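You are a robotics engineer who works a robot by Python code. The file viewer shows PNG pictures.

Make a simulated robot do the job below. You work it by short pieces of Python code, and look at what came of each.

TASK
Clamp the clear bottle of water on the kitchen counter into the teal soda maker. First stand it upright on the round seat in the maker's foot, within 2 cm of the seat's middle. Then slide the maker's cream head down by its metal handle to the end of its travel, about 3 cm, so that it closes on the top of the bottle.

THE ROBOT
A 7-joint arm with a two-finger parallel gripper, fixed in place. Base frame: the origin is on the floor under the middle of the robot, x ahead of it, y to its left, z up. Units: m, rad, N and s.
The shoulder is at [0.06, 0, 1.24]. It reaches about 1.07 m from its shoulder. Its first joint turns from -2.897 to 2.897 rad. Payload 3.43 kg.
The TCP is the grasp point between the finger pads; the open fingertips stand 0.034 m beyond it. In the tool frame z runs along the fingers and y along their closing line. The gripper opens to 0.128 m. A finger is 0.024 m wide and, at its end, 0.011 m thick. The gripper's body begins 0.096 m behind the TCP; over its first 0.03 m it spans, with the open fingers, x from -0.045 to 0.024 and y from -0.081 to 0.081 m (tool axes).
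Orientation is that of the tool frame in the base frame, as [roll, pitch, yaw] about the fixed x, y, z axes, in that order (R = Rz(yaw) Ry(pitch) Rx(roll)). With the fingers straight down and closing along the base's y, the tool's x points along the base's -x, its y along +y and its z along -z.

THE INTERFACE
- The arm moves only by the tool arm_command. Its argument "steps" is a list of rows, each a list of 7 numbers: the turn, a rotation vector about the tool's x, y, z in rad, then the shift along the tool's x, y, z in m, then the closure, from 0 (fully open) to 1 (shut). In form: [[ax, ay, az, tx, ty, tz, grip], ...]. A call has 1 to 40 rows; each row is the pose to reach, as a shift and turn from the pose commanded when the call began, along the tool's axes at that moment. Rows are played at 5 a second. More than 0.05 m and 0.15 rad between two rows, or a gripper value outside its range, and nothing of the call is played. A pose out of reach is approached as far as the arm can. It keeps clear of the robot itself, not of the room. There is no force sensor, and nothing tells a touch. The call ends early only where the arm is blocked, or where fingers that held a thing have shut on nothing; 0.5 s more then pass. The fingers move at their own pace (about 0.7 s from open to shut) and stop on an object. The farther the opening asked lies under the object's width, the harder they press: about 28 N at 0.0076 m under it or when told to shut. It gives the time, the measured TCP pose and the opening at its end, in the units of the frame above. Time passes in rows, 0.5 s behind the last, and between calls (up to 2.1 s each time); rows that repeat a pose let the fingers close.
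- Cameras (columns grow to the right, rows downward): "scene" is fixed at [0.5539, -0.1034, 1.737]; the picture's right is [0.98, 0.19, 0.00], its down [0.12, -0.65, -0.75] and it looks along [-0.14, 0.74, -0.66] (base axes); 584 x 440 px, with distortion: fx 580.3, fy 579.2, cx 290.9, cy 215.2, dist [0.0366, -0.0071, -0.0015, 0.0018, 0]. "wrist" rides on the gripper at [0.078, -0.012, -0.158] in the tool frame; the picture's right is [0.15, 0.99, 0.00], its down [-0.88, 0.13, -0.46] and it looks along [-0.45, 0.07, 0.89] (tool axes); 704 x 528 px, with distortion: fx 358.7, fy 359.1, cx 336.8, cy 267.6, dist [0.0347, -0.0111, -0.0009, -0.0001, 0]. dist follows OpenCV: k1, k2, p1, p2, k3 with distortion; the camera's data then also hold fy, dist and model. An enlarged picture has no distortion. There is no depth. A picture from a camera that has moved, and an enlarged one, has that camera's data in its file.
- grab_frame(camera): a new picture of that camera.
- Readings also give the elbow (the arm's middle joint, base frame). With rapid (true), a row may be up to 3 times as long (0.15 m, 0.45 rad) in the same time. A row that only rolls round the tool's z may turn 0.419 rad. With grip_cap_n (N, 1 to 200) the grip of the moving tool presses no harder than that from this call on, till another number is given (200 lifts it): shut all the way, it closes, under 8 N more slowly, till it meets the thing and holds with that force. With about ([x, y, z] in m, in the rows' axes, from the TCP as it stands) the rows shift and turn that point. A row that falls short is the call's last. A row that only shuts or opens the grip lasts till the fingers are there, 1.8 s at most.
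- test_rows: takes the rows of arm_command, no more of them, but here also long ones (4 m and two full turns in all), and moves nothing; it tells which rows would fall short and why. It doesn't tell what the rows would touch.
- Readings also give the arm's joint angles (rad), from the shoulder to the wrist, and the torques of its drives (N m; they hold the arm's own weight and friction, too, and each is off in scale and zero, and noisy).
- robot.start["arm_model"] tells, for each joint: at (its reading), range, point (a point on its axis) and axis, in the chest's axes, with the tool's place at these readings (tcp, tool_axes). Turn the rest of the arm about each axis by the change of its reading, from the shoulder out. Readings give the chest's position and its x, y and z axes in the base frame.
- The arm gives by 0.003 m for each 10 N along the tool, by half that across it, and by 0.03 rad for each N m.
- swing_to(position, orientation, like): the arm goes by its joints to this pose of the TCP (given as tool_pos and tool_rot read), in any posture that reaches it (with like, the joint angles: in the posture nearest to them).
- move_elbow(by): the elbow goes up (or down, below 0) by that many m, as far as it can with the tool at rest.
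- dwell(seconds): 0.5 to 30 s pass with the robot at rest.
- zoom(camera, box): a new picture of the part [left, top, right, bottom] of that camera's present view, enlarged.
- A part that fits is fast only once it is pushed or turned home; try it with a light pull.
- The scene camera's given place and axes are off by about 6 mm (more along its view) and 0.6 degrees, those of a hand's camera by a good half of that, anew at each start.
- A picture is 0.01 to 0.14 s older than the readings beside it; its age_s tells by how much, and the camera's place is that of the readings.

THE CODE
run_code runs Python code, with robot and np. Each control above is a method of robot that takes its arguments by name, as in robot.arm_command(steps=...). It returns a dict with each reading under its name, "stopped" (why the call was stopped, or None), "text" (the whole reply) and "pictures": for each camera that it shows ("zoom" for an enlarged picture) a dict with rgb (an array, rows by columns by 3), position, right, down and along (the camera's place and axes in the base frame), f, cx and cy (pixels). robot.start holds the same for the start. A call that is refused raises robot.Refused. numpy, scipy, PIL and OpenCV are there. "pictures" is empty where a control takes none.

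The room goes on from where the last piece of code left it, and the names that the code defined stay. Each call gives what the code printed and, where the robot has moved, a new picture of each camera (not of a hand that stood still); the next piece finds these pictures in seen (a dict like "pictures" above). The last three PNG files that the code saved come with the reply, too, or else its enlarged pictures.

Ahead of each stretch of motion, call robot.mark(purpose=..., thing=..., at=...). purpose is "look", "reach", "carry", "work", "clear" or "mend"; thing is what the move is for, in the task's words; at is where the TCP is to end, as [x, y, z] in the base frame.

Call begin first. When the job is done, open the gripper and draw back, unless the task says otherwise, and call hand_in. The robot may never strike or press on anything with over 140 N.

Request:
begin()

```text
The code runs in /workdir/runs/start0.
t: 0.0
tool_pos: [0.1044, 0.5424, 1.3307]
tool_rot: [3.14, 0.001, 3.14]
opening: 0.1281
joint angles: [-0.684, 1.974, -1.173, 1.553, -1.143, 1.943, -0.74]
joint torques: [0.27, 23.63, 15.85, -4.39, -0.08, 0.29, 0.14]
elbow: [0.3396, 0.2749, 1.4273]
chest position: [0.0603, 0.0004, 1.2393]
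chest axes: [[1.0, 0.0, 0.0001], [0.0, 1.0, -0.0001], [-0.0001, 0.0001, 1.0]]
at 0 s; pictures: scene, wrist
```

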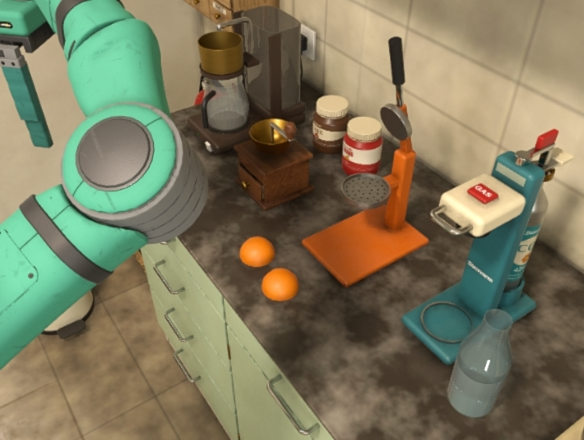

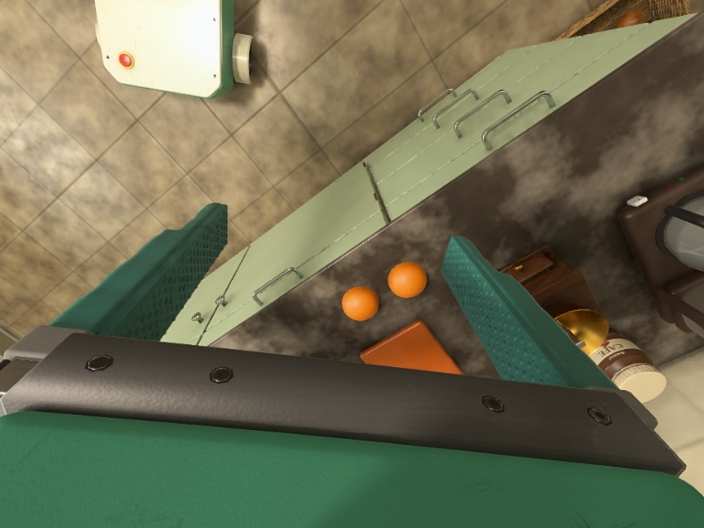

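```python
import pprint
s=robot.start
for k,v in s.items():
    if k!='pictures': print(k, v)
for c,p in s['pictures'].items():
    print(c,{k:v for k,v in p.items() if k!='rgb'})
z=robot.zoom(camera='scene',box=[384,110,584,430])
print(z['text'])
print({k:(v if k!='rgb' else v.shape) for k,v in z['pictures']['zoom'].items()})
z1=robot.zoom(camera='scene',box=[390,270,550,430])
z2=robot.zoom(camera='scene',box=[420,120,584,260])
```

```text
stopped None
text t: 0.0
tool_pos: [0.1044, 0.5424, 1.3307]
tool_rot: [3.14, 0.001, 3.14]
opening: 0.1281
joint angles: [-0.684, 1.974, -1.173, 1.553, -1.143, 1.943, -0.74]
joint torques: [0.27, 23.63, 15.85, -4.39, -0.08, 0.29, 0.14]
elbow: [0.3396, 0.2749, 1.4273]
chest position: [0.0603, 0.0004, 1.2393]
chest axes: [[1.0, 0.0, 0.0001], [0.0, 1.0, -0.0001], [-0.0001, 0.0001, 1.0]]
t 0.0
tool_pos [0.1044, 0.5424, 1.3307]
tool_rot [3.14, 0.001, 3.14]
opening 0.1281
joint angles [-0.684, 1.974, -1.173, 1.553, -1.143, 1.943, -0.74]
joint torques [0.27, 23.63, 15.85, -4.39, -0.08, 0.29, 0.14]
elbow [0.3396, 0.2749, 1.4273]
chest position [0.0603, 0.0004, 1.2393]
chest axes [[1.0, 0.0, 0.0001], [0.0, 1.0, -0.0001], [-0.0001, 0.0001, 1.0]]
arm_model {'at': [-0.68417, 1.97467, -1.17251, 1.55334, -1.14267, 1.94255, -0.73985], 'range': [[-2.86234, 2.86234], [-1.46608, 2.16421], [-2.56563, 2.56563], [0.03491, 2.56563], [-2.86234, 2.86234], [-2.00713, 2.00713], [-3.00197, 3.00197]], 'point': [[0.0001, -0.0001, 0.1002], [0.0001, -0.0001, 0.0002], [0.093, 0.0756, 0.0514], [0.2814, 0.2775, 0.1854], [0.2259, 0.3781, 0.2459], [0.0456, 0.5426, 0.3412], [0.0456, 0.5427, 0.2712]], 'axis': [[-0.0001, 0.0001, -1.0], [0.632, -0.775, -0.0001], [0.7126, 0.5811, 0.393], [-0.0355, -0.5296, 0.8475], [-0.6881, 0.628, 0.3635], [-0.6741, -0.7387, 0.0], [-0.0002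, 0.0002, -1.0]], 'slides': [False, False, False, False, False, False, False], 'tcp': [0.0456, 0.5427, 0.0902], 'tool_axes': [[-1.0, 0.0, 0.0002], [0.0, 1.0, 0.0002], [-0.0002, 0.0002, -1.0]]}
scene {'position': array([ 0.5539, -0.1034,  1.737 ]), 'right': array([0.9826, 0.1857, 0.    ]), 'down': array([ 0.1219, -0.6451, -0.7543]), 'along': array([-0.1401,  0.7412, -0.6565]), 'f': 580.3, 'cx': 290.9, 'cy': 215.2, 'fy': 579.2, 'dist': array([ 0.0366, -0.0071, -0.0015,  0.0018,  0.    ]), 'model': 'radial', 'age_s': 0.05}
wrist {'position': array([0.0273, 0.5322, 1.4875]), 'right': array([-1.474e-01,  9.890e-01,  6.000e-04]), 'down': array([0.881 , 0.131 , 0.4546]), 'along': array([ 0.4495,  0.0675, -0.8907]), 'f': 358.7, 'cx': 336.8, 'cy': 267.6, 'fy': 359.1, 'dist': array([ 0.0347, -0.0111, -0.0009, -0.0001,  0.    ]), 'model': 'radial', 'age_s': 0.045}
1.39 times; it has an f, cx and cy of its own
{'position': array([ 0.5539, -0.1034,  1.737 ]), 'right': array([0.9826, 0.1857, 0.    ]), 'down': array([ 0.1219, -0.6451, -0.7543]), 'along': array([-0.1401,  0.7412, -0.6565]), 'f': 804.9, 'cx': 170.0, 'cy': 145.5, 'age_s': 0.05, 'rgb': (443, 584, 3)}
at 0 s; pictures: 002_zoom.png, 003_zoom.png, 004_zoom.png
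```

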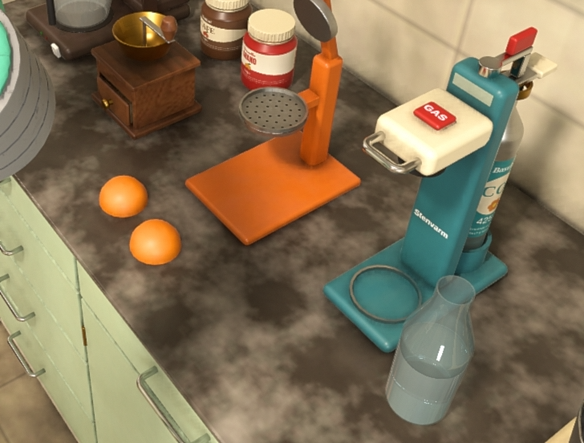

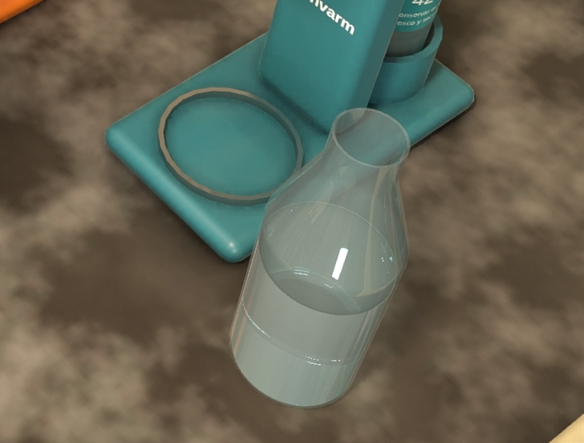

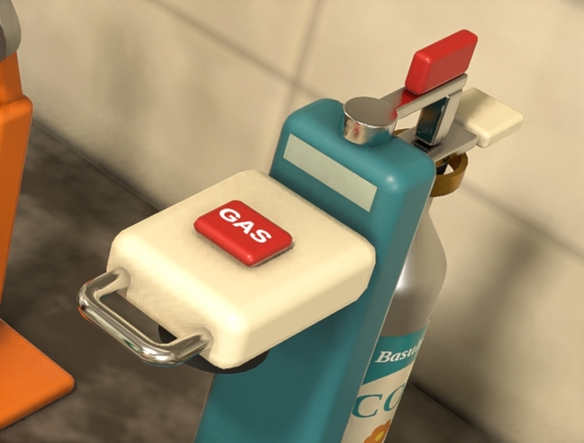

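```python
import cv2
from PIL import Image, ImageDraw
from scipy.spatial.transform import Rotation as Rot
from scipy.optimize import least_squares
np.set_printoptions(precision=4,suppress=True)
def ray(p,u,v):
    K=np.array([[p['f'],0,p['cx']],[0,p.get('fy',p['f']),p['cy']],[0,0,1.]])
    d=np.array(p.get('dist',np.zeros(5)),float)
    x,y=cv2.undistortPoints(np.array([[[u,v]]],float),K,d)[0,0]
    r=x*np.array(p['right'])+y*np.array(p['down'])+np.array(p['along'])
    return np.array(p['position']),r/np.linalg.norm(r)
def proj(p,X):
    X=np.atleast_2d(X)-np.array(p['position'])
    C=np.stack([X@np.array(p['right']),X@np.array(p['down']),X@np.array(p['along'])],1)
    K=np.array([[p['f'],0,p['cx']],[0,p.get('fy',p['f']),p['cy']],[0,0,1.]])
    d=np.array(p.get('dist',np.zeros(5)),float)
    return cv2.projectPoints(C,np.zeros(3),np.zeros(3),K,d)[0][:,0]
def onz(p,u,v,z):
    o,r=ray(p,u,v); return o+r*(z-o[2])/r[2]
def tri(*obs):
    A=np.zeros((3,3));b=np.zeros(3);rs=[]
    for p,u,v in obs:
        o,r=ray(p,u,v);M=np.eye(3)-np.outer(r,r);A+=M;b+=M@o;rs.append((o,M))
    X=np.linalg.solve(A,b)
    return X,[round(float(np.linalg.norm(M@(X-o))),4) for o,M in rs]
def Z(cam,box): return robot.zoom(camera=cam,box=box)['pictures']['zoom']
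S0=s['pictures']['scene'];W0=s['pictures']['wrist']
za=z['pictures']['zoom'];zb=z1['pictures']['zoom'];zc=z2['pictures']['zoom']
zw=Z('wrist',[320,240,500,375])
zs=Z('scene',[220,180,440,345])
zw2=Z('wrist',[470,180,704,420])
print(zw['rgb'].shape)
```

```text
(525, 704, 3)
at 0 s; pictures: 005_zoom.png, 006_zoom.png, 007_zoom.png
```

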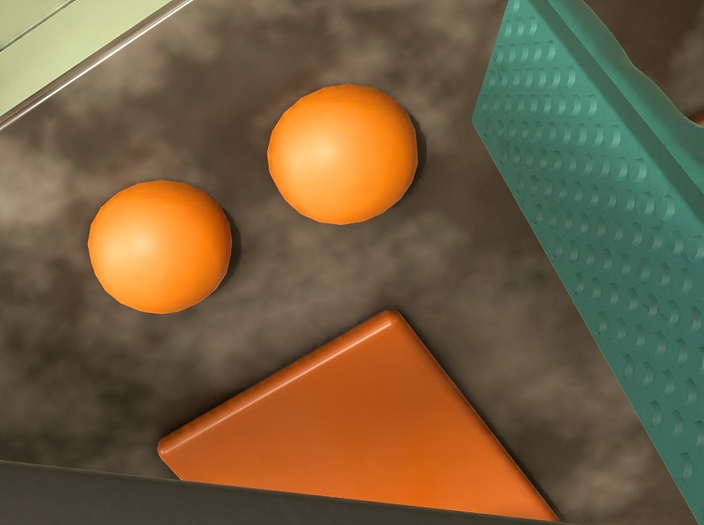

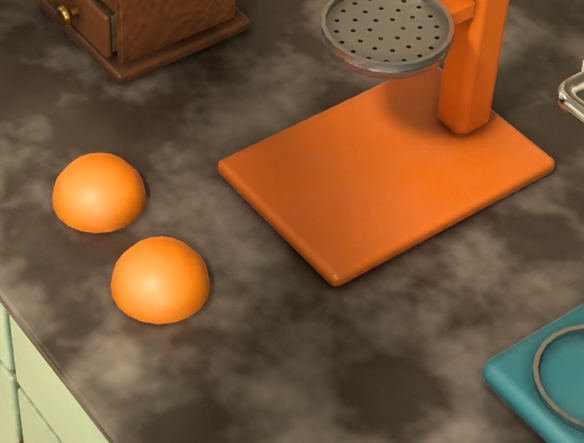

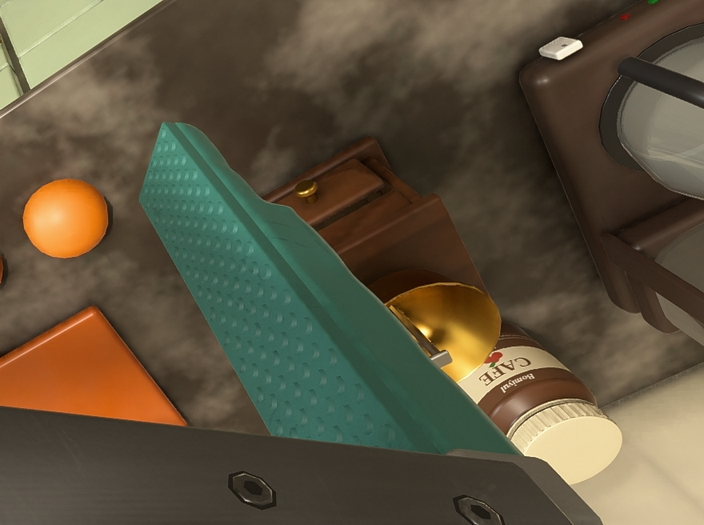

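```python
print('plate corner A',tri((zw,391,314),(zs,222,164)))
print('plate corner B',tri((zw,162,449),(zs,337,279)))
print('or1',tri((zw,343,154),(zs,99,195)))
print('or2',tri((zw,160,246),(zs,160,282)))
print('knob',tri((zw2,306,187),(zs,63,13)))
zd=Z('scene',[400,280,500,355])
ze=Z('scene',[430,300,530,425])
zf=Z('scene',[420,175,520,250])
```

```text
plate corner A (array([0.416 , 0.7574, 0.9048]), [0.0028, 0.0028])
plate corner B (array([0.5185, 0.657 , 0.9041]), [0.0011, 0.0011])
or1 (array([0.3293, 0.7111, 0.9019]), [0.0012, 0.0012])
or2 (array([0.3932, 0.6333, 0.9016]), [0.0006, 0.0006])
knob (array([0.2585, 0.8818, 0.9355]), [0.0028, 0.0028])
at 0 s; pictures: 008_zoom.png, 009_zoom.png, 010_zoom.png
```

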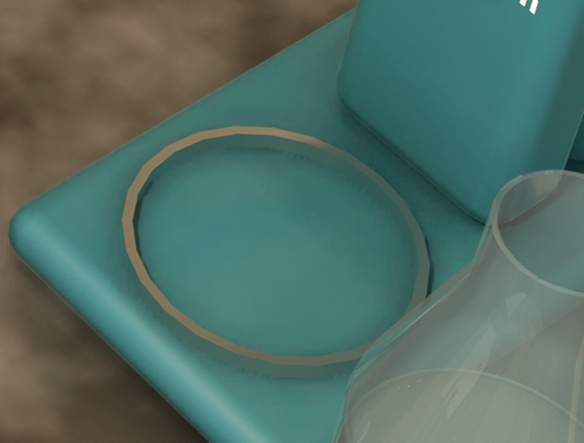

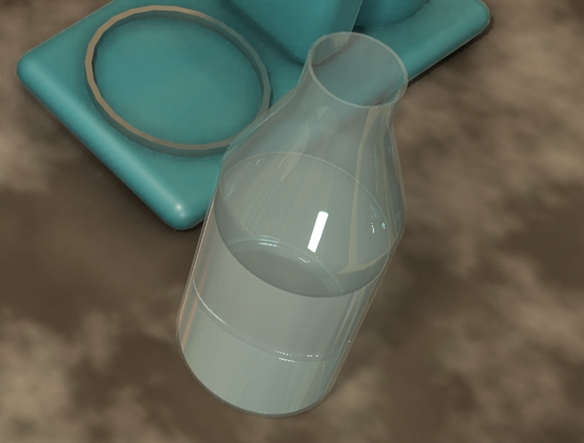

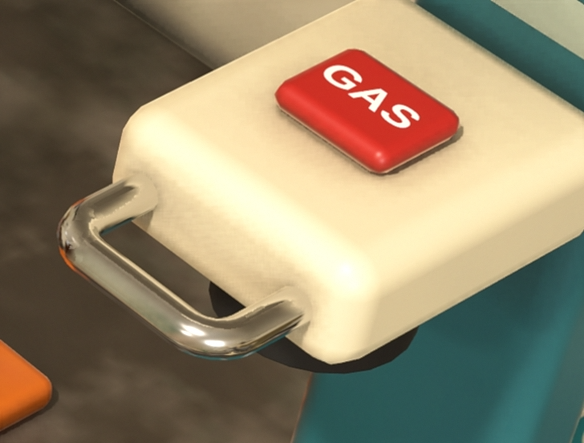

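```python
def circ(p,pts,z):
    P=np.array([onz(p,u,v,z)[:2] for u,v in pts])
    r=least_squares(lambda q:np.linalg.norm(P-q[:2],axis=1)-q[2],[*P.mean(0),0.03])
    return r.x,np.abs(r.fun).max()
H=0.892
bot=[(178,340),(190,370),(220,398),(270,415),(310,408),(333,387)]
top=[(309,58),(320,38),(345,32),(380,42),(402,65),(407,85),(395,103),(370,107),(335,97),(315,78)]
print('bottom',circ(ze,bot,H))
for h in (0.17,0.18,0.19,0.2,0.21,0.22): print(h,circ(ze,top,H+h))
wat=[(216,205),(235,250),(280,284),(330,297),(365,288),(390,255),(280,152),(240,162),(330,163)]
for h in (0.08,0.09,0.1,0.11,0.12): print('water',h,circ(ze,wat,H+h))
ring=[(128,222),(137,180),(165,150),(205,134),(250,130),(300,138),(350,160),(395,195),(420,235),(427,280),(330,361),(280,360),(230,348),(185,322),(145,280)]
for h in (0.02,0.025,0.03,0.035): print('ring',h,circ(zd,ring,H+h))
for nm,(u,v) in dict(FL=(108,135),FR=(233,253),BR=(473,93)).items(): print(nm,onz(zb,u,v,H+0.018))
print('col',onz(zb,261,75,H+0.022),onz(zb,330,133,H+0.022))
```

```text
bottom (array([0.7427, 0.4625, 0.0365]), np.float64(0.0002486250741334378))
0.17 (array([0.7506, 0.4862, 0.0196]), np.float64(0.0006987826393178541))
0.18 (array([0.7477, 0.4775, 0.0193]), np.float64(0.0006884303042531403))
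0.19 (array([0.7447, 0.4688, 0.019 ]), np.float64(0.0006780779691565215))
0.2 (array([0.7418, 0.46  , 0.0187]), np.float64(0.000667725634096332))
0.21 (array([0.7389, 0.4513, 0.0185]), np.float64(0.000657373299003932))
0.22 (array([0.736 , 0.4426, 0.0182]), np.float64(0.0006470209638877802))
water 0.08 (array([0.7472, 0.4736, 0.0371]), np.float64(0.0009028483065993409))
water 0.09 (array([0.7447, 0.4661, 0.0367]), np.float64(0.0008910463679510788))
water 0.1 (array([0.7422, 0.4585, 0.0362]), np.float64(0.0008792444293247367))
water 0.11 (array([0.7396, 0.451 , 0.0357]), np.float64(0.0008674424908817827))
water 0.12 (array([0.7371, 0.4434, 0.0352]), np.float64(0.0008556405520652802))
ring 0.02 (array([0.7047, 0.5963, 0.0445]), np.float64(0.0006865778071068265))
ring 0.025 (array([0.7038, 0.5921, 0.0442]), np.float64(0.0006824167295979081))
ring 0.03 (array([0.7029, 0.5879, 0.044 ]), np.float64(0.0006782556521055319))
ring 0.035 (array([0.702 , 0.5836, 0.0437]), np.float64(0.0006740945746452759))
FL [0.6271 0.5889 0.91  ]
FR [0.7056 0.5116 0.91  ]
BR [0.8645 0.6698 0.91  ]
col [0.7253 0.656  0.914 ] [0.7679 0.6139 0.914 ]
at 0 s; pictures: none, as the robot has not moved
```

```python
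C=np.array([0.7038,0.5921,0]); a=np.radians(45.0)
b=np.array([np.cos(a),np.sin(a),0]); l=np.array([-np.sin(a),np.cos(a),0])
def onplane(p,u,v,P,n):
    o,r=ray(p,u,v); return o+r*((P-o)@n)/(r@n)
def loc(X): return np.array([(X-C)@b,(X-C)@l,X[2]])
print('gas',loc(onplane(zf,370,100,C,l)))
print('handle mid',loc(onplane(zf,128,293,C,l)))
print('knob top',loc(onplane(zc,369,110,C,l)))
def sym(p,pl,pr):
    def f(q):
        A=C+b*q[0]+l*q[1]+[0,0,q[2]];B=C+b*q[0]-l*q[1]+[0,0,q[2]]
        return np.r_[proj(p,A)[0]-pl,proj(p,B)[0]-pr]
    r=least_squares(f,[0,0.03,1.15]);return r.x,r.fun
print('handle roots',sym(zf,(143,193),(290,310)))
print('handle corners',sym(zf,(72,243),(205,345)))
print('head top front corners',sym(zf,(140,115),(350,270)))
print('label',sym(zc,(290,135),(376,186)))
print('foot',sym(zb,(108,135),(233,253)))
print('col',sym(zb,(261,75),(330,133)))
col=[(209,290),(215,315),(270,360),(310,371),(350,372),(390,360),(416,332)]
for zz in (1.10,1.11,1.12,1.13,1.14): print(zz,circ(zf,col,zz))
```

```text
gas [0.0006 0.     1.2106]
handle mid [-0.0764 -0.      1.186 ]
knob top [0.0726 0.     1.2472]
handle roots (array([-0.0464,  0.0249,  1.1847]), array([-2.1565,  2.9318,  2.078 , -2.8251]))
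handle corners (array([-0.0728,  0.0221,  1.1841]), array([-0.2086,  0.2743,  0.2018, -0.2653]))
head top front corners (array([-0.0415,  0.0343,  1.2016]), array([-1.1219,  1.5667,  1.0654, -1.4878]))
label (array([0.0552, 0.0247, 1.2259]), array([ 0.5181, -0.8364, -0.4998,  0.8068]))
foot (array([-0.0516,  0.0556,  0.9032]), array([ 0.3882, -0.406 , -0.3627,  0.3793]))
col (array([0.0605, 0.03  , 0.914 ]), array([ 0.1412, -0.1663, -0.1363,  0.1606]))
1.1 (array([0.7147, 0.6432, 0.0281]), np.float64(0.0002683323535495469))
1.11 (array([0.7122, 0.6315, 0.0276]), np.float64(0.00026411991457110304))
1.12 (array([0.7096, 0.6198, 0.0272]), np.float64(0.0002599074756985051))
1.13 (array([0.7071, 0.6081, 0.0267]), np.float64(0.00025569503683978145))
1.14 (array([0.7046, 0.5963, 0.0263]), np.float64(0.0002514825979983322))
at 0 s; pictures: none, as the robot has not moved
```

```python
from scipy.spatial.transform import Slerp
from scipy.interpolate import CubicSpline, PchipInterpolator
AM=s['arm_model'];CH=np.array(s['chest position'])
def fk(q):
    T=np.eye(4);pts=[]
    for i in range(7):
        p=np.array(AM['point'][i]);ax=np.array(AM['axis'][i]);ax/=np.linalg.norm(ax)
        pts.append((T@np.r_[p,1])[:3]+CH)
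        R=Rot.from_rotvec(ax*(q[i]-AM['at'][i])).as_matrix();M=np.eye(4);M[:3,:3]=R;M[:3,3]=p-R@p;T=T@M
    return (T@np.r_[AM['tcp'],1])[:3]+CH,T[:3,:3]@np.array(AM['tool_axes']).T,np.array(pts)
def ik(P,R,q0):
    lo,hi=np.array(AM['range']).T
    def f(q):
        p,r,_=fk(q);return np.r_[p-P,0.3*Rot.from_matrix(r@R.T).as_rotvec(),0.003*(q-q0)]
    r=least_squares(f,np.clip(q0,lo+1e-4,hi-1e-4),bounds=(lo,hi));return r.x,np.linalg.norm(r.fun[:6])
def ori(yaw,pitch,roll=0):
    y,p=np.radians([yaw,pitch])
    zz=np.array([np.cos(y)*np.cos(p),np.sin(y)*np.cos(p),-np.sin(p)]);yy=np.array([-np.sin(y),np.cos(y),0])
    return np.stack([np.cross(yy,zz),yy,zz],1)@Rot.from_euler('z',roll,degrees=True).as_matrix()
def W(bb,ll,zz): return C+b*bb+l*ll+np.array([0,0,zz])
cmdP=np.array(s['tool_pos']);cmdR=Rot.from_euler('xyz',s['tool_rot']).as_matrix()
def rows(Ps,Rs,gs):
    gs=np.broadcast_to(gs,(len(Ps),))
    out=[[*Rot.from_matrix(cmdR.T@R).as_rotvec(),*(cmdR.T@(P-cmdP)),float(g)] for P,R,g in zip(Ps,Rs,gs)]
    PP=np.vstack([cmdP,Ps]);RR=[cmdR]+list(Rs)
    print('max step',np.linalg.norm(np.diff(PP,axis=0),axis=1).max().round(4),round(max(Rot.from_matrix(RR[i].T@RR[i+1]).magnitude() for i in range(len(Rs))),3),'n',len(out))
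    return [[float(x) for x in r] for r in out]
def go(Ps,Rs,gs,**kw):
    global cmdP,cmdR
    r=robot.arm_command(steps=rows(Ps,Rs,gs),**kw)
    print(r['text'])
    if r['stopped'] is None: cmdP=np.array(Ps[-1]);cmdR=np.array(Rs[-1])
    else: print('STOPPED',r['stopped'])
    print('cmd',cmdP,'err',np.array(r['tool_pos'])-cmdP,Rot.from_matrix(Rot.from_euler('xyz',r['tool_rot']).as_matrix()@cmdR.T).as_rotvec())
    return r
def ease(n):
    t=np.arange(1,n+1)/n; return 0.35*t+0.65*(3*t**2-2*t**3)
def bez(ctrl,ts):
    out=[]
    for t in ts:
        c=np.array(ctrl,float)
        while len(c)>1: c=c[:-1]*(1-t)+c[1:]*t
        out.append(c[0])
    return np.array(out)
def sl(R0,R1,ts): return Slerp([0,1],Rot.from_matrix([R0,R1]))(np.clip(ts,0,1)).as_matrix()
Rg=ori(45,25)
P1=W(-0.24,-0.08,1.10)
ts=ease(18)
Ps=bez([cmdP,P1],ts);Rs=sl(cmdR,Rg,ts)
ext=[(W(-0.16,-0.119,1.01),Rg),(W(-0.064,-0.119,0.975),Rg),(W(-0.064,-0.119,1.01),Rg),(W(0,0,1.0),Rg),(W(-0.13,0,1.03),Rg)]
for roll in (90,-90):
    e=ext+[(W(-0.15,0,1.185),ori(45,0,roll)),(W(-0.09,0,1.185),ori(45,0,roll)),(W(-0.09,0,1.15),ori(45,0,roll))]
    PP=list(Ps)+[x[0] for x in e];RR=list(Rs)+[x[1] for x in e]
    print(robot.test_rows(steps=rows(PP,RR,0))['text'])
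    q=np.array(s['joint angles'])
    for i,(P,R) in enumerate(zip(PP,RR)):
        q,er=ik(P,R,q)
        if i%4==1 or i>16: print(i,q.round(2),round(er,4),fk(q)[2][3].round(2))
```

```text
max step 0.1563 1.618 n 26
would fall short: row 24, 25, 26 (row 24: joint 5 at its end (1 is at the shoulder); short by 0.052 m and 0.576 rad; another posture of the arm reaches the last pose)
1 [-0.62  1.97 -1.17  1.64 -1.19  1.94 -0.79] 0.0 [0.36 0.26 1.42]
5 [-0.37  1.91 -1.17  1.93 -1.44  1.9  -1.01] 0.0 [0.43 0.18 1.4 ]
9 [-0.01  1.79 -1.27  2.24 -1.87  1.72 -1.34] 0.0 [0.48 0.04 1.35]
13 [ 0.34  1.64 -1.49  2.34 -2.41  1.35 -1.66] 0.0 [ 0.48 -0.11  1.27]
17 [ 0.52  1.53 -1.64  2.27 -2.71  1.01 -1.84] 0.0 [ 0.46 -0.18  1.22]
18 [ 0.45  1.4  -1.74  1.96 -2.84  0.8  -1.89] 0.0 [ 0.46 -0.15  1.16]
19 [ 0.25  1.37 -1.73  1.63 -2.82  0.66 -1.92] 0.0 [ 0.48 -0.07  1.15]
20 [ 0.26  1.43 -1.72  1.66 -2.76  0.68 -1.92] 0.0 [ 0.49 -0.07  1.17]
21 [-0.03  1.39 -1.68  1.48 -2.8   0.78 -1.86] 0.0 [0.49 0.05 1.16]
22 [ 0.2   1.4  -1.69  1.95 -2.86  1.02 -1.8 ] 0.0 [ 0.49 -0.05  1.16]
23 [-1.56  0.85  1.2   2.1  -2.86  1.11 -2.49] 0.0211 [0.1  0.34 0.96]
24 [-1.49  0.92  1.16  1.91 -2.86  1.01 -2.55] 0.0223 [0.13 0.35 0.99]
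25 [-1.58  1.03  1.35  1.9  -2.86  1.01 -2.74] 0.0113 [0.1  0.38 1.02]
max step 0.1563 1.618 n 26
would fall short: row 24, 25, 26 (row 24: joint 5 at its end (1 is at the shoulder); short by 0.13 m and 1.431 rad; another posture of the arm reaches the last pose)
1 [-0.62  1.97 -1.17  1.64 -1.19  1.94 -0.79] 0.0 [0.36 0.26 1.42]
5 [-0.37  1.91 -1.17  1.93 -1.44  1.9  -1.01] 0.0 [0.43 0.18 1.4 ]
9 [-0.01  1.79 -1.27  2.24 -1.87  1.72 -1.34] 0.0 [0.48 0.04 1.35]
13 [ 0.34  1.64 -1.49  2.34 -2.41  1.35 -1.66] 0.0 [ 0.48 -0.11  1.27]
17 [ 0.52  1.53 -1.64  2.27 -2.71  1.01 -1.84] 0.0 [ 0.46 -0.18  1.22]
18 [ 0.45  1.4  -1.74  1.96 -2.84  0.8  -1.89] 0.0 [ 0.46 -0.15  1.16]
19 [ 0.25  1.37 -1.73  1.63 -2.82  0.66 -1.92] 0.0 [ 0.48 -0.07  1.15]
20 [ 0.26  1.43 -1.72  1.66 -2.76  0.68 -1.92] 0.0 [ 0.49 -0.07  1.17]
21 [-0.03  1.39 -1.68  1.48 -2.8   0.78 -1.86] 0.0 [0.49 0.05 1.16]
22 [ 0.2   1.4  -1.69  1.95 -2.86  1.02 -1.8 ] 0.0 [ 0.49 -0.05  1.16]
23 [ 0.22  1.81 -1.68  2.1  -2.86  1.06 -3.  ] 0.0687 [ 0.48 -0.05  1.34]
24 [ 0.13  1.82 -1.73  1.91 -2.86  0.96 -3.  ] 0.0668 [ 0.49 -0.01  1.34]
25 [ 0.11  1.79 -1.76  1.9  -2.86  0.96 -3.  ] 0.079 [ 0.49 -0.01  1.33]
at 0 s; pictures: scene, wrist
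```

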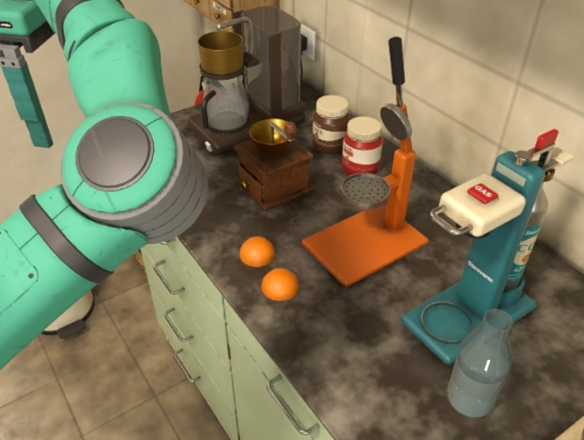

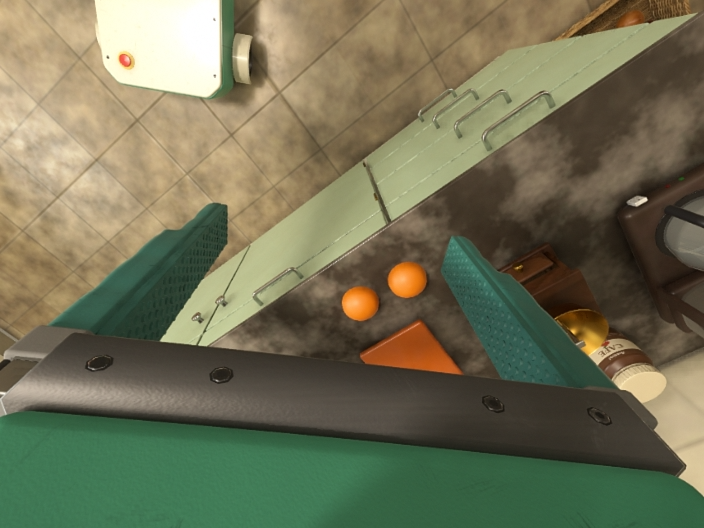

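```python
def ik2(P,R,q0,ez):
    def f(q):
        p,r,pts=fk(q);return np.r_[p-P,0.3*Rot.from_matrix(r@R.T).as_rotvec(),pts[3,2]-ez]
    r=least_squares(f,q0);return r.x,np.linalg.norm(r.fun)
q0=np.array([0.25,1.37,-1.73,1.63,-2.82,0.66,-1.92])
for nm,P,R in [('grasp25',W(-0.064,-0.119,0.975),ori(45,25)),('grasp30',W(-0.064,-0.119,0.975),ori(45,30)),('grasp30/35',W(-0.064,-0.119,0.975),ori(35,30)),('seat30',W(0,0,1.0),ori(45,30)),('h0',W(-0.09,0,1.185),ori(45,0,90)),('h20',W(-0.09,0,1.185),ori(45,20,90)),('h30',W(-0.09,0,1.185),ori(45,30,90))]:
    print(nm)
    for ez in (1.05,1.15,1.25,1.35,1.45):
        q,e=ik2(P,R,q0,ez);print('  ',ez,q.round(2),round(e,4))
for pg,ph in ((25,20),(30,20),(30,30),(30,10),(35,25)):
    Rg=ori(45,pg)
    way=[(P1,Rg,12),(W(-0.16,-0.119,1.01),Rg,3),(W(-0.064,-0.119,0.975),Rg,2),(W(-0.064,-0.119,1.01),Rg,1),(W(0,0,1.0),Rg,3),(W(-0.13,0,1.05),Rg,3),(W(-0.16,0,1.2),ori(45,ph,90),10),(W(-0.09,0,1.185),ori(45,ph,90),2),(W(-0.09,0,1.15),ori(45,ph,90),1)]
    PP=[];RR=[];p0,r0=cmdP,cmdR
    for P,R,n in way:
        t=np.arange(1,n+1)/n;PP+=list(bez([p0,P],t));RR+=list(sl(r0,R,t));p0,r0=P,R
    print(pg,ph,robot.test_rows(steps=rows(PP,RR,0))['text'])
```

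```text
grasp25
   1.05 [ 0.26  1.11 -1.46  1.63 -2.75  0.76 -2.33] 0.0
   1.15 [ 0.25  1.38 -1.74  1.63 -2.83  0.66 -1.9 ] 0.0
   1.25 [ 0.17  1.64 -2.03  1.63 -2.99  0.58 -1.39] 0.0
   1.35 [-0.04  1.9  -2.42  1.63 -3.25  0.58 -0.71] 0.0
   1.45 [-0.53  2.12 -3.14  1.67 -3.5   0.68  0.17] 0.0266
grasp30
   1.05 [ 0.23  1.1  -1.39  1.61 -2.63  0.86 -2.45] 0.0
   1.15 [ 0.24  1.37 -1.69  1.61 -2.64  0.71 -2.07] 0.0
   1.25 [ 0.17  1.63 -1.97  1.61 -2.74  0.58 -1.63] 0.0
   1.35 [-0.01  1.89 -2.35  1.61 -3.03  0.48 -0.95] 0.0
   1.45 [-0.53  2.13 -3.14  1.64 -3.55  0.57  0.21] 0.0198
grasp30/35
   1.05 [ 0.18  1.1  -1.4   1.63 -2.81  1.01 -2.22] 0.0
   1.15 [ 0.18  1.37 -1.69  1.63 -2.76  0.91 -1.87] 0.0
   1.25 [ 0.12  1.63 -1.97  1.63 -2.75  0.79 -1.5 ] 0.0
   1.35 [-0.06  1.89 -2.34  1.63 -2.82  0.67 -1.01] 0.0
   1.45 [-0.59  2.13 -3.14  1.66 -3.17  0.56  0.02] 0.018
seat30
   1.05 [-0.09  1.09 -1.22  1.46 -2.75  0.97 -2.41] 0.0
   1.15 [-0.04  1.37 -1.59  1.46 -2.65  0.83 -2.05] 0.0
   1.25 [-0.09  1.63 -1.92  1.46 -2.62  0.68 -1.67] 0.0
   1.35 [-0.26  1.89 -2.35  1.46 -2.72  0.52 -1.11] 0.0
   1.45 [-0.73  2.12 -3.14  1.5  -3.25  0.42  0.07] 0.025
h0
   1.05 [ 0.13  1.09 -1.29  1.93 -3.21  0.93 -0.5 ] 0.0
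   1.15 [ 0.18  1.36 -1.53  1.93 -3.25  0.95 -0.14] 0.0
   1.25 [ 0.16  1.61 -1.73  1.93 -3.27  0.99  0.2 ] 0.0
   1.35 [ 0.09  1.86 -1.96  1.93 -3.28  1.03  0.54] 0.0
   1.45 [-0.1   2.14 -2.31  1.93 -3.27  1.08  0.96] 0.0
h20
   1.05 [-0.03  1.07 -0.99  1.88 -2.79  1.27 -0.91] 0.0
   1.15 [ 0.11  1.34 -1.29  1.88 -2.7   1.14 -0.58] 0.0
   1.25 [ 0.15  1.59 -1.51  1.88 -2.66  1.01 -0.29] 0.0
   1.35 [ 0.14  1.84 -1.73  1.88 -2.66  0.88  0.01] 0.0
   1.45 [ 0.05  2.12 -2.01  1.88 -2.74  0.74  0.41] 0.0
h30
   1.05 [-0.16  1.06 -0.79  1.81 -2.71  1.48 -1.06] 0.0
   1.15 [ 0.04  1.33 -1.16  1.81 -2.51  1.3  -0.75] 0.0
   1.25 [ 0.11  1.58 -1.41  1.81 -2.4   1.11 -0.5 ] 0.0
   1.35 [ 0.12  1.83 -1.64  1.81 -2.33  0.91 -0.26] 0.0
   1.45 [ 0.06  2.11 -1.92  1.81 -2.33  0.68  0.04] 0.0
max step 0.0511 0.157 n 37
25 20 every row is in reach
max step 0.0511 0.158 n 37
30 20 every row is in reach
max step 0.0511 0.157 n 37
30 30 every row is in reach
max step 0.0511 0.16 n 37
30 10 would fall short: row 33, 34, 35, 36, 37 (row 33: joint 5 at its end (1 is at the shoulder); short by 0.008 m and 0.087 rad; another posture of the arm reaches the last pose)
max step 0.0511 0.158 n 37
35 25 every row is in reach
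at 0 s; pictures: scene, wrist
```

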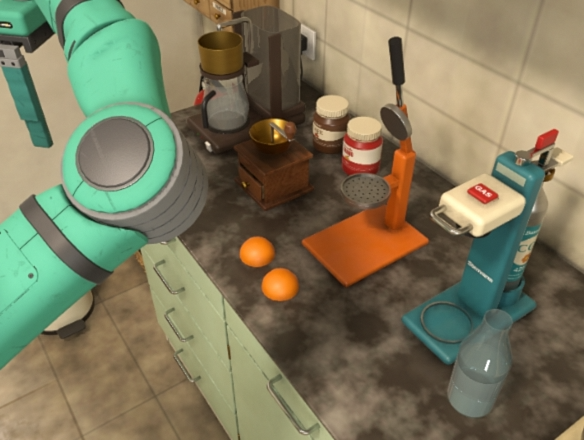

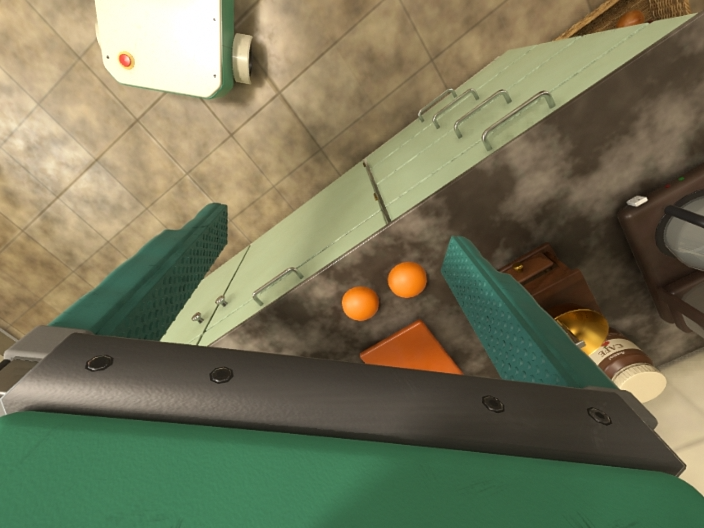

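```python
Rg=ori(45,30)
P1=W(-0.26,-0.085,1.125)
ts=ease(18)
Ps=bez([cmdP,W(-0.40,0.02,1.22),P1],ts);Rs=sl(cmdR,Rg,ts)
print(robot.test_rows(steps=rows(Ps,Rs,0))['text'])
robot.mark(purpose='reach',thing='clear bottle of water',at=[0.743,0.4625,0.975])
r=go(Ps,Rs,0)
```

```text
max step 0.0437 0.094 n 18
every row is in reach
max step 0.0437 0.094 n 18
t: 4.1
tool_pos: [0.5826, 0.3489, 1.1239]
tool_rot: [-3.134, 1.048, -2.346]
opening: 0.1281
joint angles: [0.545, 1.463, -1.482, 2.283, -2.485, 1.122, -2.047]
joint torques: [0.13, 20.78, 17.23, -0.49, -1.19, -0.11, 0.18]
elbow: [0.4497, -0.1864, 1.1974]
joints allow a turn about the tool's z of: [6.109, -1.571]
chest position: [0.0603, 0.0003, 1.2393]
chest axes: [[1.0, 0.0, 0.0001], [0.0, 1.0, 0.0], [-0.0001, 0.0, 1.0]]
cmd [0.5801 0.3481 1.125 ] err [ 0.0025  0.0008 -0.0011] [-0.0021 -0.0033  0.0036]
at 4 s; pictures: scene, wrist
```

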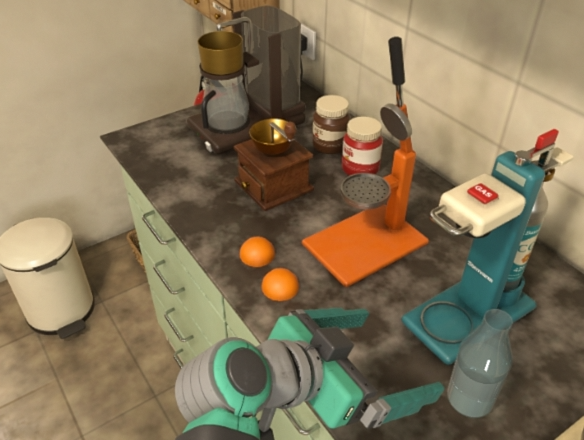

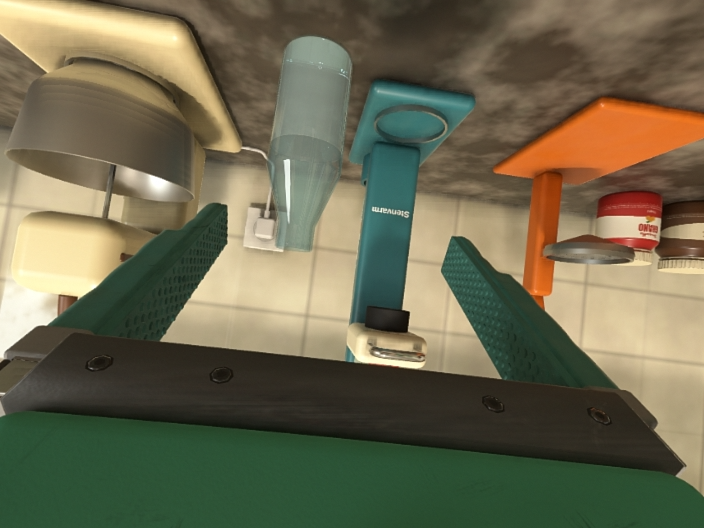

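```python
W1=seen['wrist'];S1=seen['scene'];r1=r
wa=Z('wrist',[240,25,380,260])
wb=Z('wrist',[345,70,485,175])
wc=Z('wrist',[328,290,448,380])
```

```text
at 4 s; pictures: 023_zoom.png, 024_zoom.png, 025_zoom.png
```

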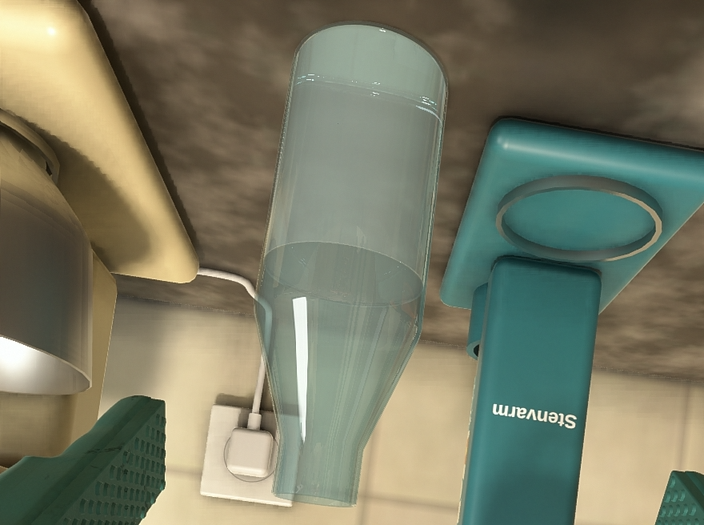

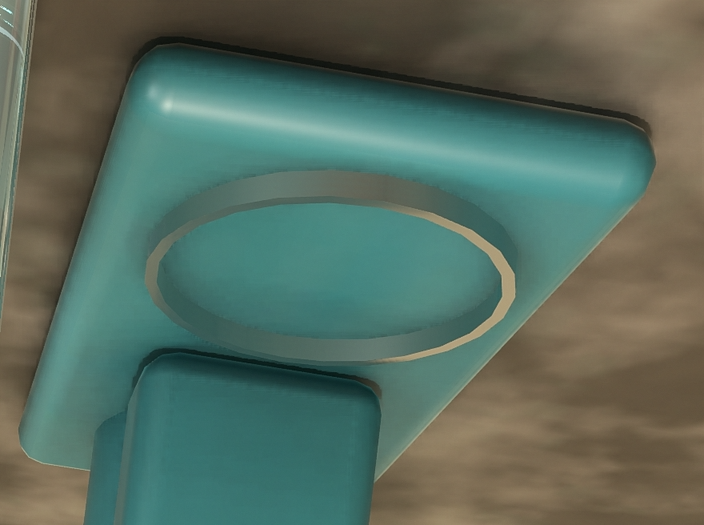

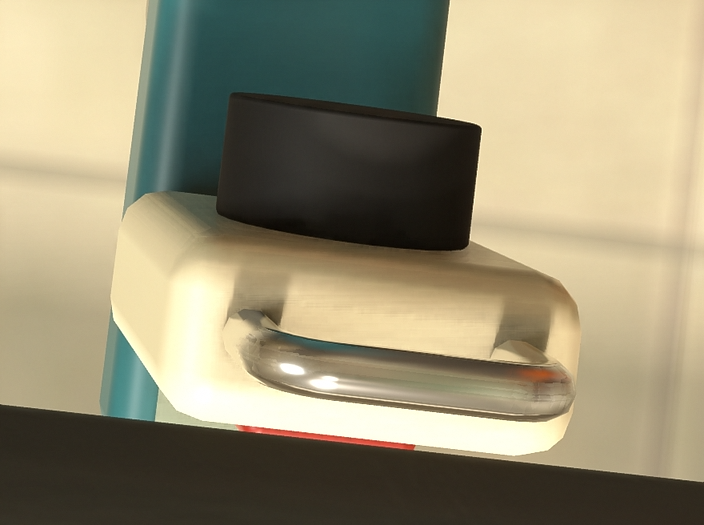

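```python
th=np.linspace(0,2*np.pi,1440)
def cpts(q): return np.stack([q[0]+q[3]*np.cos(th),q[1]+q[3]*np.sin(th),q[2]+0*th],1)
def cres(p,pts,q):
    uv=proj(p,cpts(q)).astype(np.float32)
    out=[]
    for u,v in pts:
        d=uv-[u,v];i=np.argmin((d**2).sum(1));t=uv[(i+3)%1440]-uv[i-3];t=t/np.linalg.norm(t)
        out.append((d[i][0]*t[1]-d[i][1]*t[0])/p['f']*np.linalg.norm(q[:3]-p['position']))
    return np.array(out)
def fitc(obs,q0):
    r=least_squares(lambda q:np.concatenate([cres(p,pts,q) for p,pts in obs]),q0,diff_step=1e-4);return r.x,np.abs(r.fun).max()
ringw=[(151,270),(165,243),(205,217),(265,203),(330,199),(400,206),(455,225),(495,254),(508,288),(495,320),(445,350),(380,361),(300,359),(220,337),(165,305)]
print('ring top',fitc([(zd,ring),(wb,ringw)],[0.704,0.592,0.917,0.044]))
botw=[(294,55),(310,35),(335,24),(360,21),(390,26),(420,42),(441,63)]
print('bottom',fitc([(ze,bot),(wa,botw)],[0.743,0.4625,0.892,0.0365]))
watw=[(264,262),(290,245),(325,241),(370,247),(405,262),(423,285),(400,303),(360,304),(310,294)]
print('water',fitc([(ze,wat),(wa,watw)],[0.743,0.4625,0.99,0.0365]))
print('top',tri((ze,358,69),(wa,315,500)))
print('collar',tri((wc,356,110),(zf,*proj(zf,[0.7046,0.5963,1.14])[0])))
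print('handle mid',tri((wc,412,379),(zf,128,293)))
print('text',tri((wa,534,415),(za,430,225)))
print('foot FR',tri((wb,158,85),(zb,233,250)),'FL',tri((wb,640,165),(zb,113,133)))
print(W1['position'])
zg=Z('scene',[290,295,460,430])
Rm=Rot.from_euler('xyz',r1['tool_rot']).as_matrix();Pm=np.array(r1['tool_pos'])
im=Image.fromarray(zg['rgb']).resize((1168,886));d=ImageDraw.Draw(im)
for sy in (1,-1):
    for x in (-0.012,0.012):
        for y in (0.064,0.075):
            X=Pm+Rm@[x,sy*y,0.034];u,v=proj(zg,X)[0]*2;d.ellipse([u-3,v-3,u+3,v+3],fill='red')
            print(sy,x,y,proj(W1,X))
im.save('a.png')
```

```text
ring top (array([0.7003, 0.5831, 0.9294, 0.0432]), np.float64(0.002738233206416217))
bottom (array([0.7394, 0.4573, 0.906 , 0.0373]), np.float64(0.0033170507183679686))
water (array([0.7398, 0.4549, 0.9988, 0.0362]), np.float64(0.003620949325784079))
top (array([0.7382, 0.4557, 1.1007]), [0.0029, 0.0029])
collar (array([0.7004, 0.5858, 1.1506]), [0.0021, 0.0021])
handle mid (array([0.6481, 0.5321, 1.1918]), [0.0009, 0.0009])
text (array([0.7379, 0.6204, 1.0217]), [0.0022, 0.0022])
foot FR (array([0.7044, 0.5135, 0.9129]), [0.0017, 0.0017]) FL (array([0.6289, 0.5915, 0.9116]), [0.0018, 0.0018])
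[0.4669 0.2157 1.1348]
1 -0.012 0.064 [[438.7562 271.7472]]
1 -0.012 0.075 [[456.5114 274.1069]]
1 0.012 0.064 [[450.3683 234.9507]]
1 0.012 0.075 [[469.0448 237.5295]]
-1 -0.012 0.064 [[224.103  242.9757]]
-1 -0.012 0.075 [[204.6493 240.3462]]
-1 0.012 0.064 [[224.265  202.9252]]
-1 0.012 0.075 [[203.7189 199.9426]]
at 4 s; pictures: a.png
```

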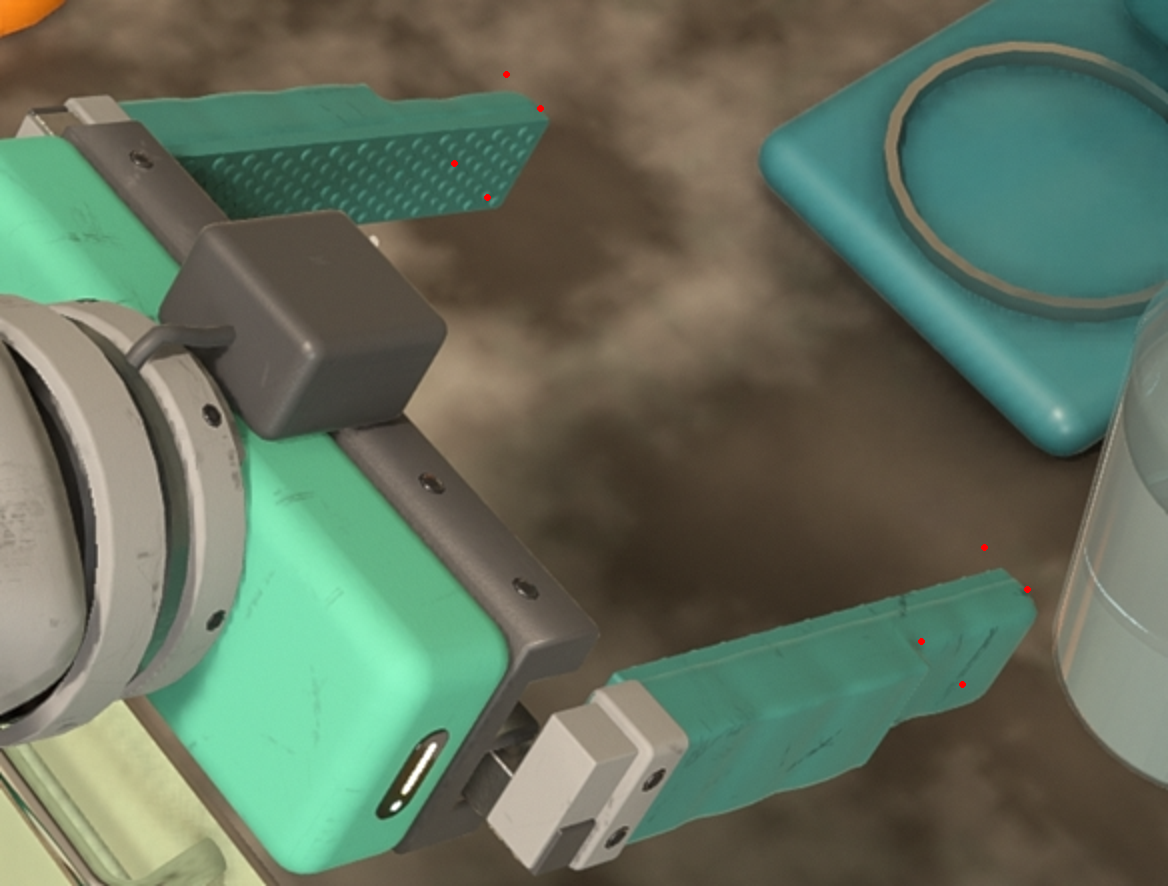

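```python
wf1=Z('wrist',[160,180,280,270]);wf2=Z('wrist',[400,215,520,305]);wp=Z('wrist',[480,85,704,253])
```

```text
at 4 s; pictures: 027_zoom.png, 028_zoom.png, 029_zoom.png
```

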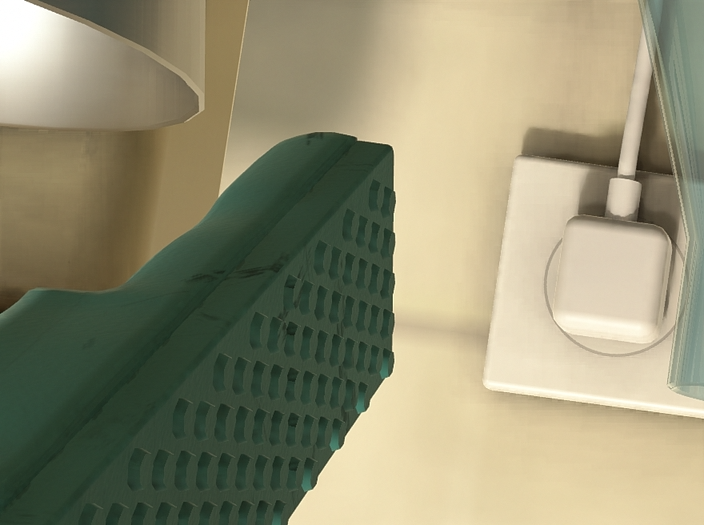

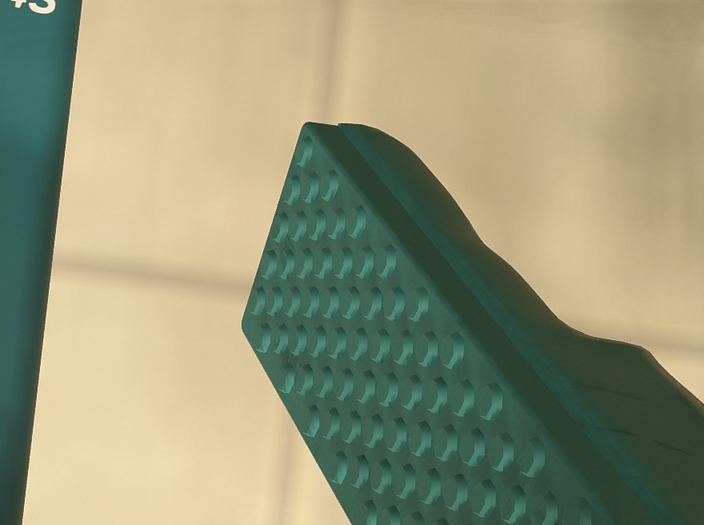

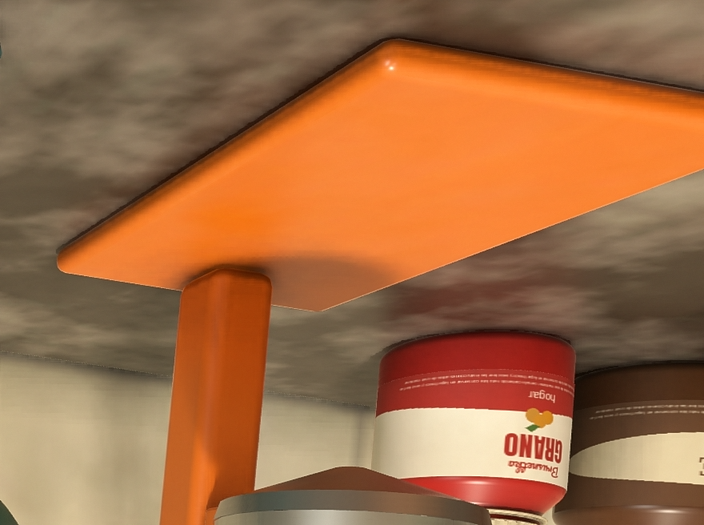

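```python
def corr(p,x):
    sc=np.allclose(p['position'],S0['position'])
    e=x[:6] if sc else x[6:12]
    M=np.stack([p['right'],p['down'],p['along']],1)
    M2=M@Rot.from_rotvec(e[3:]).as_matrix()
    q=dict(p);q['position']=p['position']+M@e[:3];q['right'],q['down'],q['along']=M2.T
    return q
def T1(v): return Pm+Rm@np.array(v)
known=[(wf1,(393,144),T1([0.0117,-0.064,0.034])),(wf1,(393,370),T1([-0.0117,-0.064,0.034])),
       (wf2,(306,121),T1([0.0117,0.064,0.034])),(wf2,(241,327),T1([-0.0117,0.064,0.034])),
       (zg,(549/2,119/2),T1([-0.0117,0.064,0.034])),(zg,(497/2,207/2),T1([0.0117,0.064,0.034])),(zg,(1000/2,568/2),T1([-0.0117,-0.064,0.034]))]
tracks={'A':[(zw,391,314),(zs,222,164)],'B':[(zw,163,450),(zs,337,278),(wp,391,55)],'Cc':[(zs,552,164),(wp,61,264)],
 'or1':[(zw,343,154),(zs,99,195)],'or2':[(zw,160,246),(zs,160,282)],'knob':[(zw2,306,187),(zs,63,13)],
 'top':[(ze,358,69),(wa,315,500)],'hm':[(wc,412,379),(zf,128,293)],'text':[(wa,534,415),(za,430,225)],
 'collar':[(wc,356,110),(zf,*proj(zf,[0.7046,0.5963,1.14])[0])]}
circs={'ring':([(zd,ring),(wb,ringw)],[0.7003,0.5831,0.9294,0.0432]),'bot':([(ze,bot),(wa,botw)],[0.7394,0.4573,0.906,0.0373]),'wat':([(ze,wat),(wa,watw)],[0.7398,0.4549,0.9988,0.0362])}
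def pres(p,uv,X): return (proj(p,X)[0]-uv)/p['f']*np.linalg.norm(X-p['position'])
def cres2(p,pts,q):
    out=[]
    for u,v in pts:
        o,r=ray(p,u,v);X=o+r*(q[2]-o[2])/r[2];d=X[:2]-q[:2];n=np.linalg.norm(d)
        t=np.array([-d[1],d[0],0])/n;m=np.cross(t,r);m/=np.linalg.norm(m)
        out.append((n-q[3])*abs(m[:2]@d/n))
    return np.array(out)
def BA():
    names=list(tracks);cn=list(circs)
    x0=np.r_[np.zeros(12),np.concatenate([tri(*tracks[k])[0] for k in names]),np.concatenate([circs[k][1] for k in cn])]
    sig=np.r_[0.004,0.004,0.008,[0.007]*3,0.0025,0.0025,0.004,[0.004]*3]
    def un(x): return dict(zip(names,x[12:12+3*len(names)].reshape(-1,3))),dict(zip(cn,x[12+3*len(names):].reshape(-1,4)))
    def f(x):
        X,Q=un(x);o=[x[:12]/sig]
        for p,uv,P in known:o.append(pres(corr(p,x),uv,P)/0.0007)
        for k in names:
            for p,u,v in tracks[k]:o.append(pres(corr(p,x),(u,v),X[k])/(0.002 if k in('or1','or2','hm') else 0.001))
        for k in cn:
            for p,pts in circs[k][0]:o.append(cres2(corr(p,x),pts,Q[k])/0.0012)
        o.append((X['top'][:2]-Q['bot'][:2])/0.001);o.append((X['top'][:2]-Q['wat'][:2])/0.0005);o.append((X['collar'][:2]-Q['ring'][:2])/0.0005)
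        return np.concatenate(o)
    r=least_squares(f,x0,x_scale=0.01);X,Q=un(r.x)
    print('cost',r.cost,len(r.fun),'cams',r.x[:12])
    for k,v in {**X,**Q}.items():print(k,v)
    return r.x[:12],X,Q
cx,X,Q=BA()
cb=corr(wb,cx);cc=corr(wc,cx)
C=np.r_[Q['ring'][:2],0]
# ring's outer foot line
for zz in (0.912,0.914,0.916,0.918,0.92,0.922):
    print(zz,[round(float(np.linalg.norm(onz(cb,u,v,zz)[:2]-C[:2])),4) for u,v in [(200,189),(265,173),(330,169),(400,177),(460,197)]])
print('front edge',onz(cb,200,50,0.903),onz(cb,600,117,0.903))
print('right edge',onz(cb,125,95,0.912),onz(cb,25,410,0.912))
print('left edge',onz(cb,640,197,0.916),onz(cb,385,475,0.916))
print('shoulder',onplane(corr(wa,cx),420,335,Q['bot'][:3],b))
```

```text
cost 8.425225971994875 135 cams [ 0.0014 -0.0017  0.0101 -0.0024 -0.0034 -0.0032 -0.0019 -0.0007 -0.0018
 -0.0027  0.0026  0.0032]
A [0.4148 0.7555 0.9077]
B [0.5166 0.6557 0.9088]
Cc [0.6639 0.7949 0.9168]
or1 [0.329  0.71   0.9036]
or2 [0.3925 0.6322 0.9041]
knob [0.2582 0.8804 0.9364]
top [0.7354 0.4549 1.1018]
hm [0.6454 0.5294 1.1929]
text [0.7335 0.617  1.0243]
collar [0.6969 0.5822 1.1522]
ring [0.697  0.5821 0.9313 0.0429]
bot [0.7354 0.455  0.9075 0.0352]
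wat [0.7356 0.455  1.0006 0.0355]
0.912 [0.0338, 0.0238, 0.0194, 0.0218, 0.0296]
0.914 [0.0345, 0.0264, 0.0231, 0.0248, 0.0308]
0.916 [0.0356, 0.0292, 0.0268, 0.028, 0.0324]
0.918 [0.0371, 0.0322, 0.0306, 0.0313, 0.0343]
0.92 [0.039, 0.0354, 0.0343, 0.0347, 0.0366]
0.922 [0.0411, 0.0387, 0.038, 0.0382, 0.0391]
front edge [0.6991 0.5221 0.903 ] [0.6346 0.5855 0.903 ]
right edge [0.7141 0.5166 0.912 ] [0.8503 0.6534 0.912 ]
left edge [0.6293 0.5995 0.916 ] [0.7628 0.7366 0.916 ]
shoulder [0.7094 0.481  1.0221]
at 4 s; pictures: none, as the robot has not moved
```

```python
cmdP=cmdP+np.array([0.0018,0.0006,-0.0008])   # bookkeeping: align with the readings
G=np.array([0.7355,0.455,0.985])
ts=ease(11)
Ps=bez([cmdP,G-0.13*Rg[:,2],G],ts);Rs=[Rg]*len(ts)
robot.mark(purpose='reach',thing='clear bottle of water',at=G.tolist())
r2=go(Ps,Rs,0)
```

```text
max step 0.028 0.0 n 11
t: 6.7
tool_pos: [0.7349, 0.4552, 0.9828]
tool_rot: [-3.137, 1.042, -2.347]
opening: 0.1281
joint angles: [0.265, 1.319, -1.62, 1.653, -2.621, 0.764, -2.171]
joint torques: [0.77, 25.77, 18.95, 1.79, -0.96, -0.23, 0.17]
elbow: [0.4756, -0.0695, 1.1281]
joints allow a turn about the tool's z of: [6.283, -1.745]
chest position: [0.0604, 0.0003, 1.2393]
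chest axes: [[1.0, 0.0, 0.0], [0.0, 1.0, 0.0], [0.0, 0.0, 1.0]]
cmd [0.7355 0.455  0.985 ] err [-0.0006  0.0002 -0.0022] [-0.0053  0.002   0.0052]
at 7 s; pictures: scene, wrist
```

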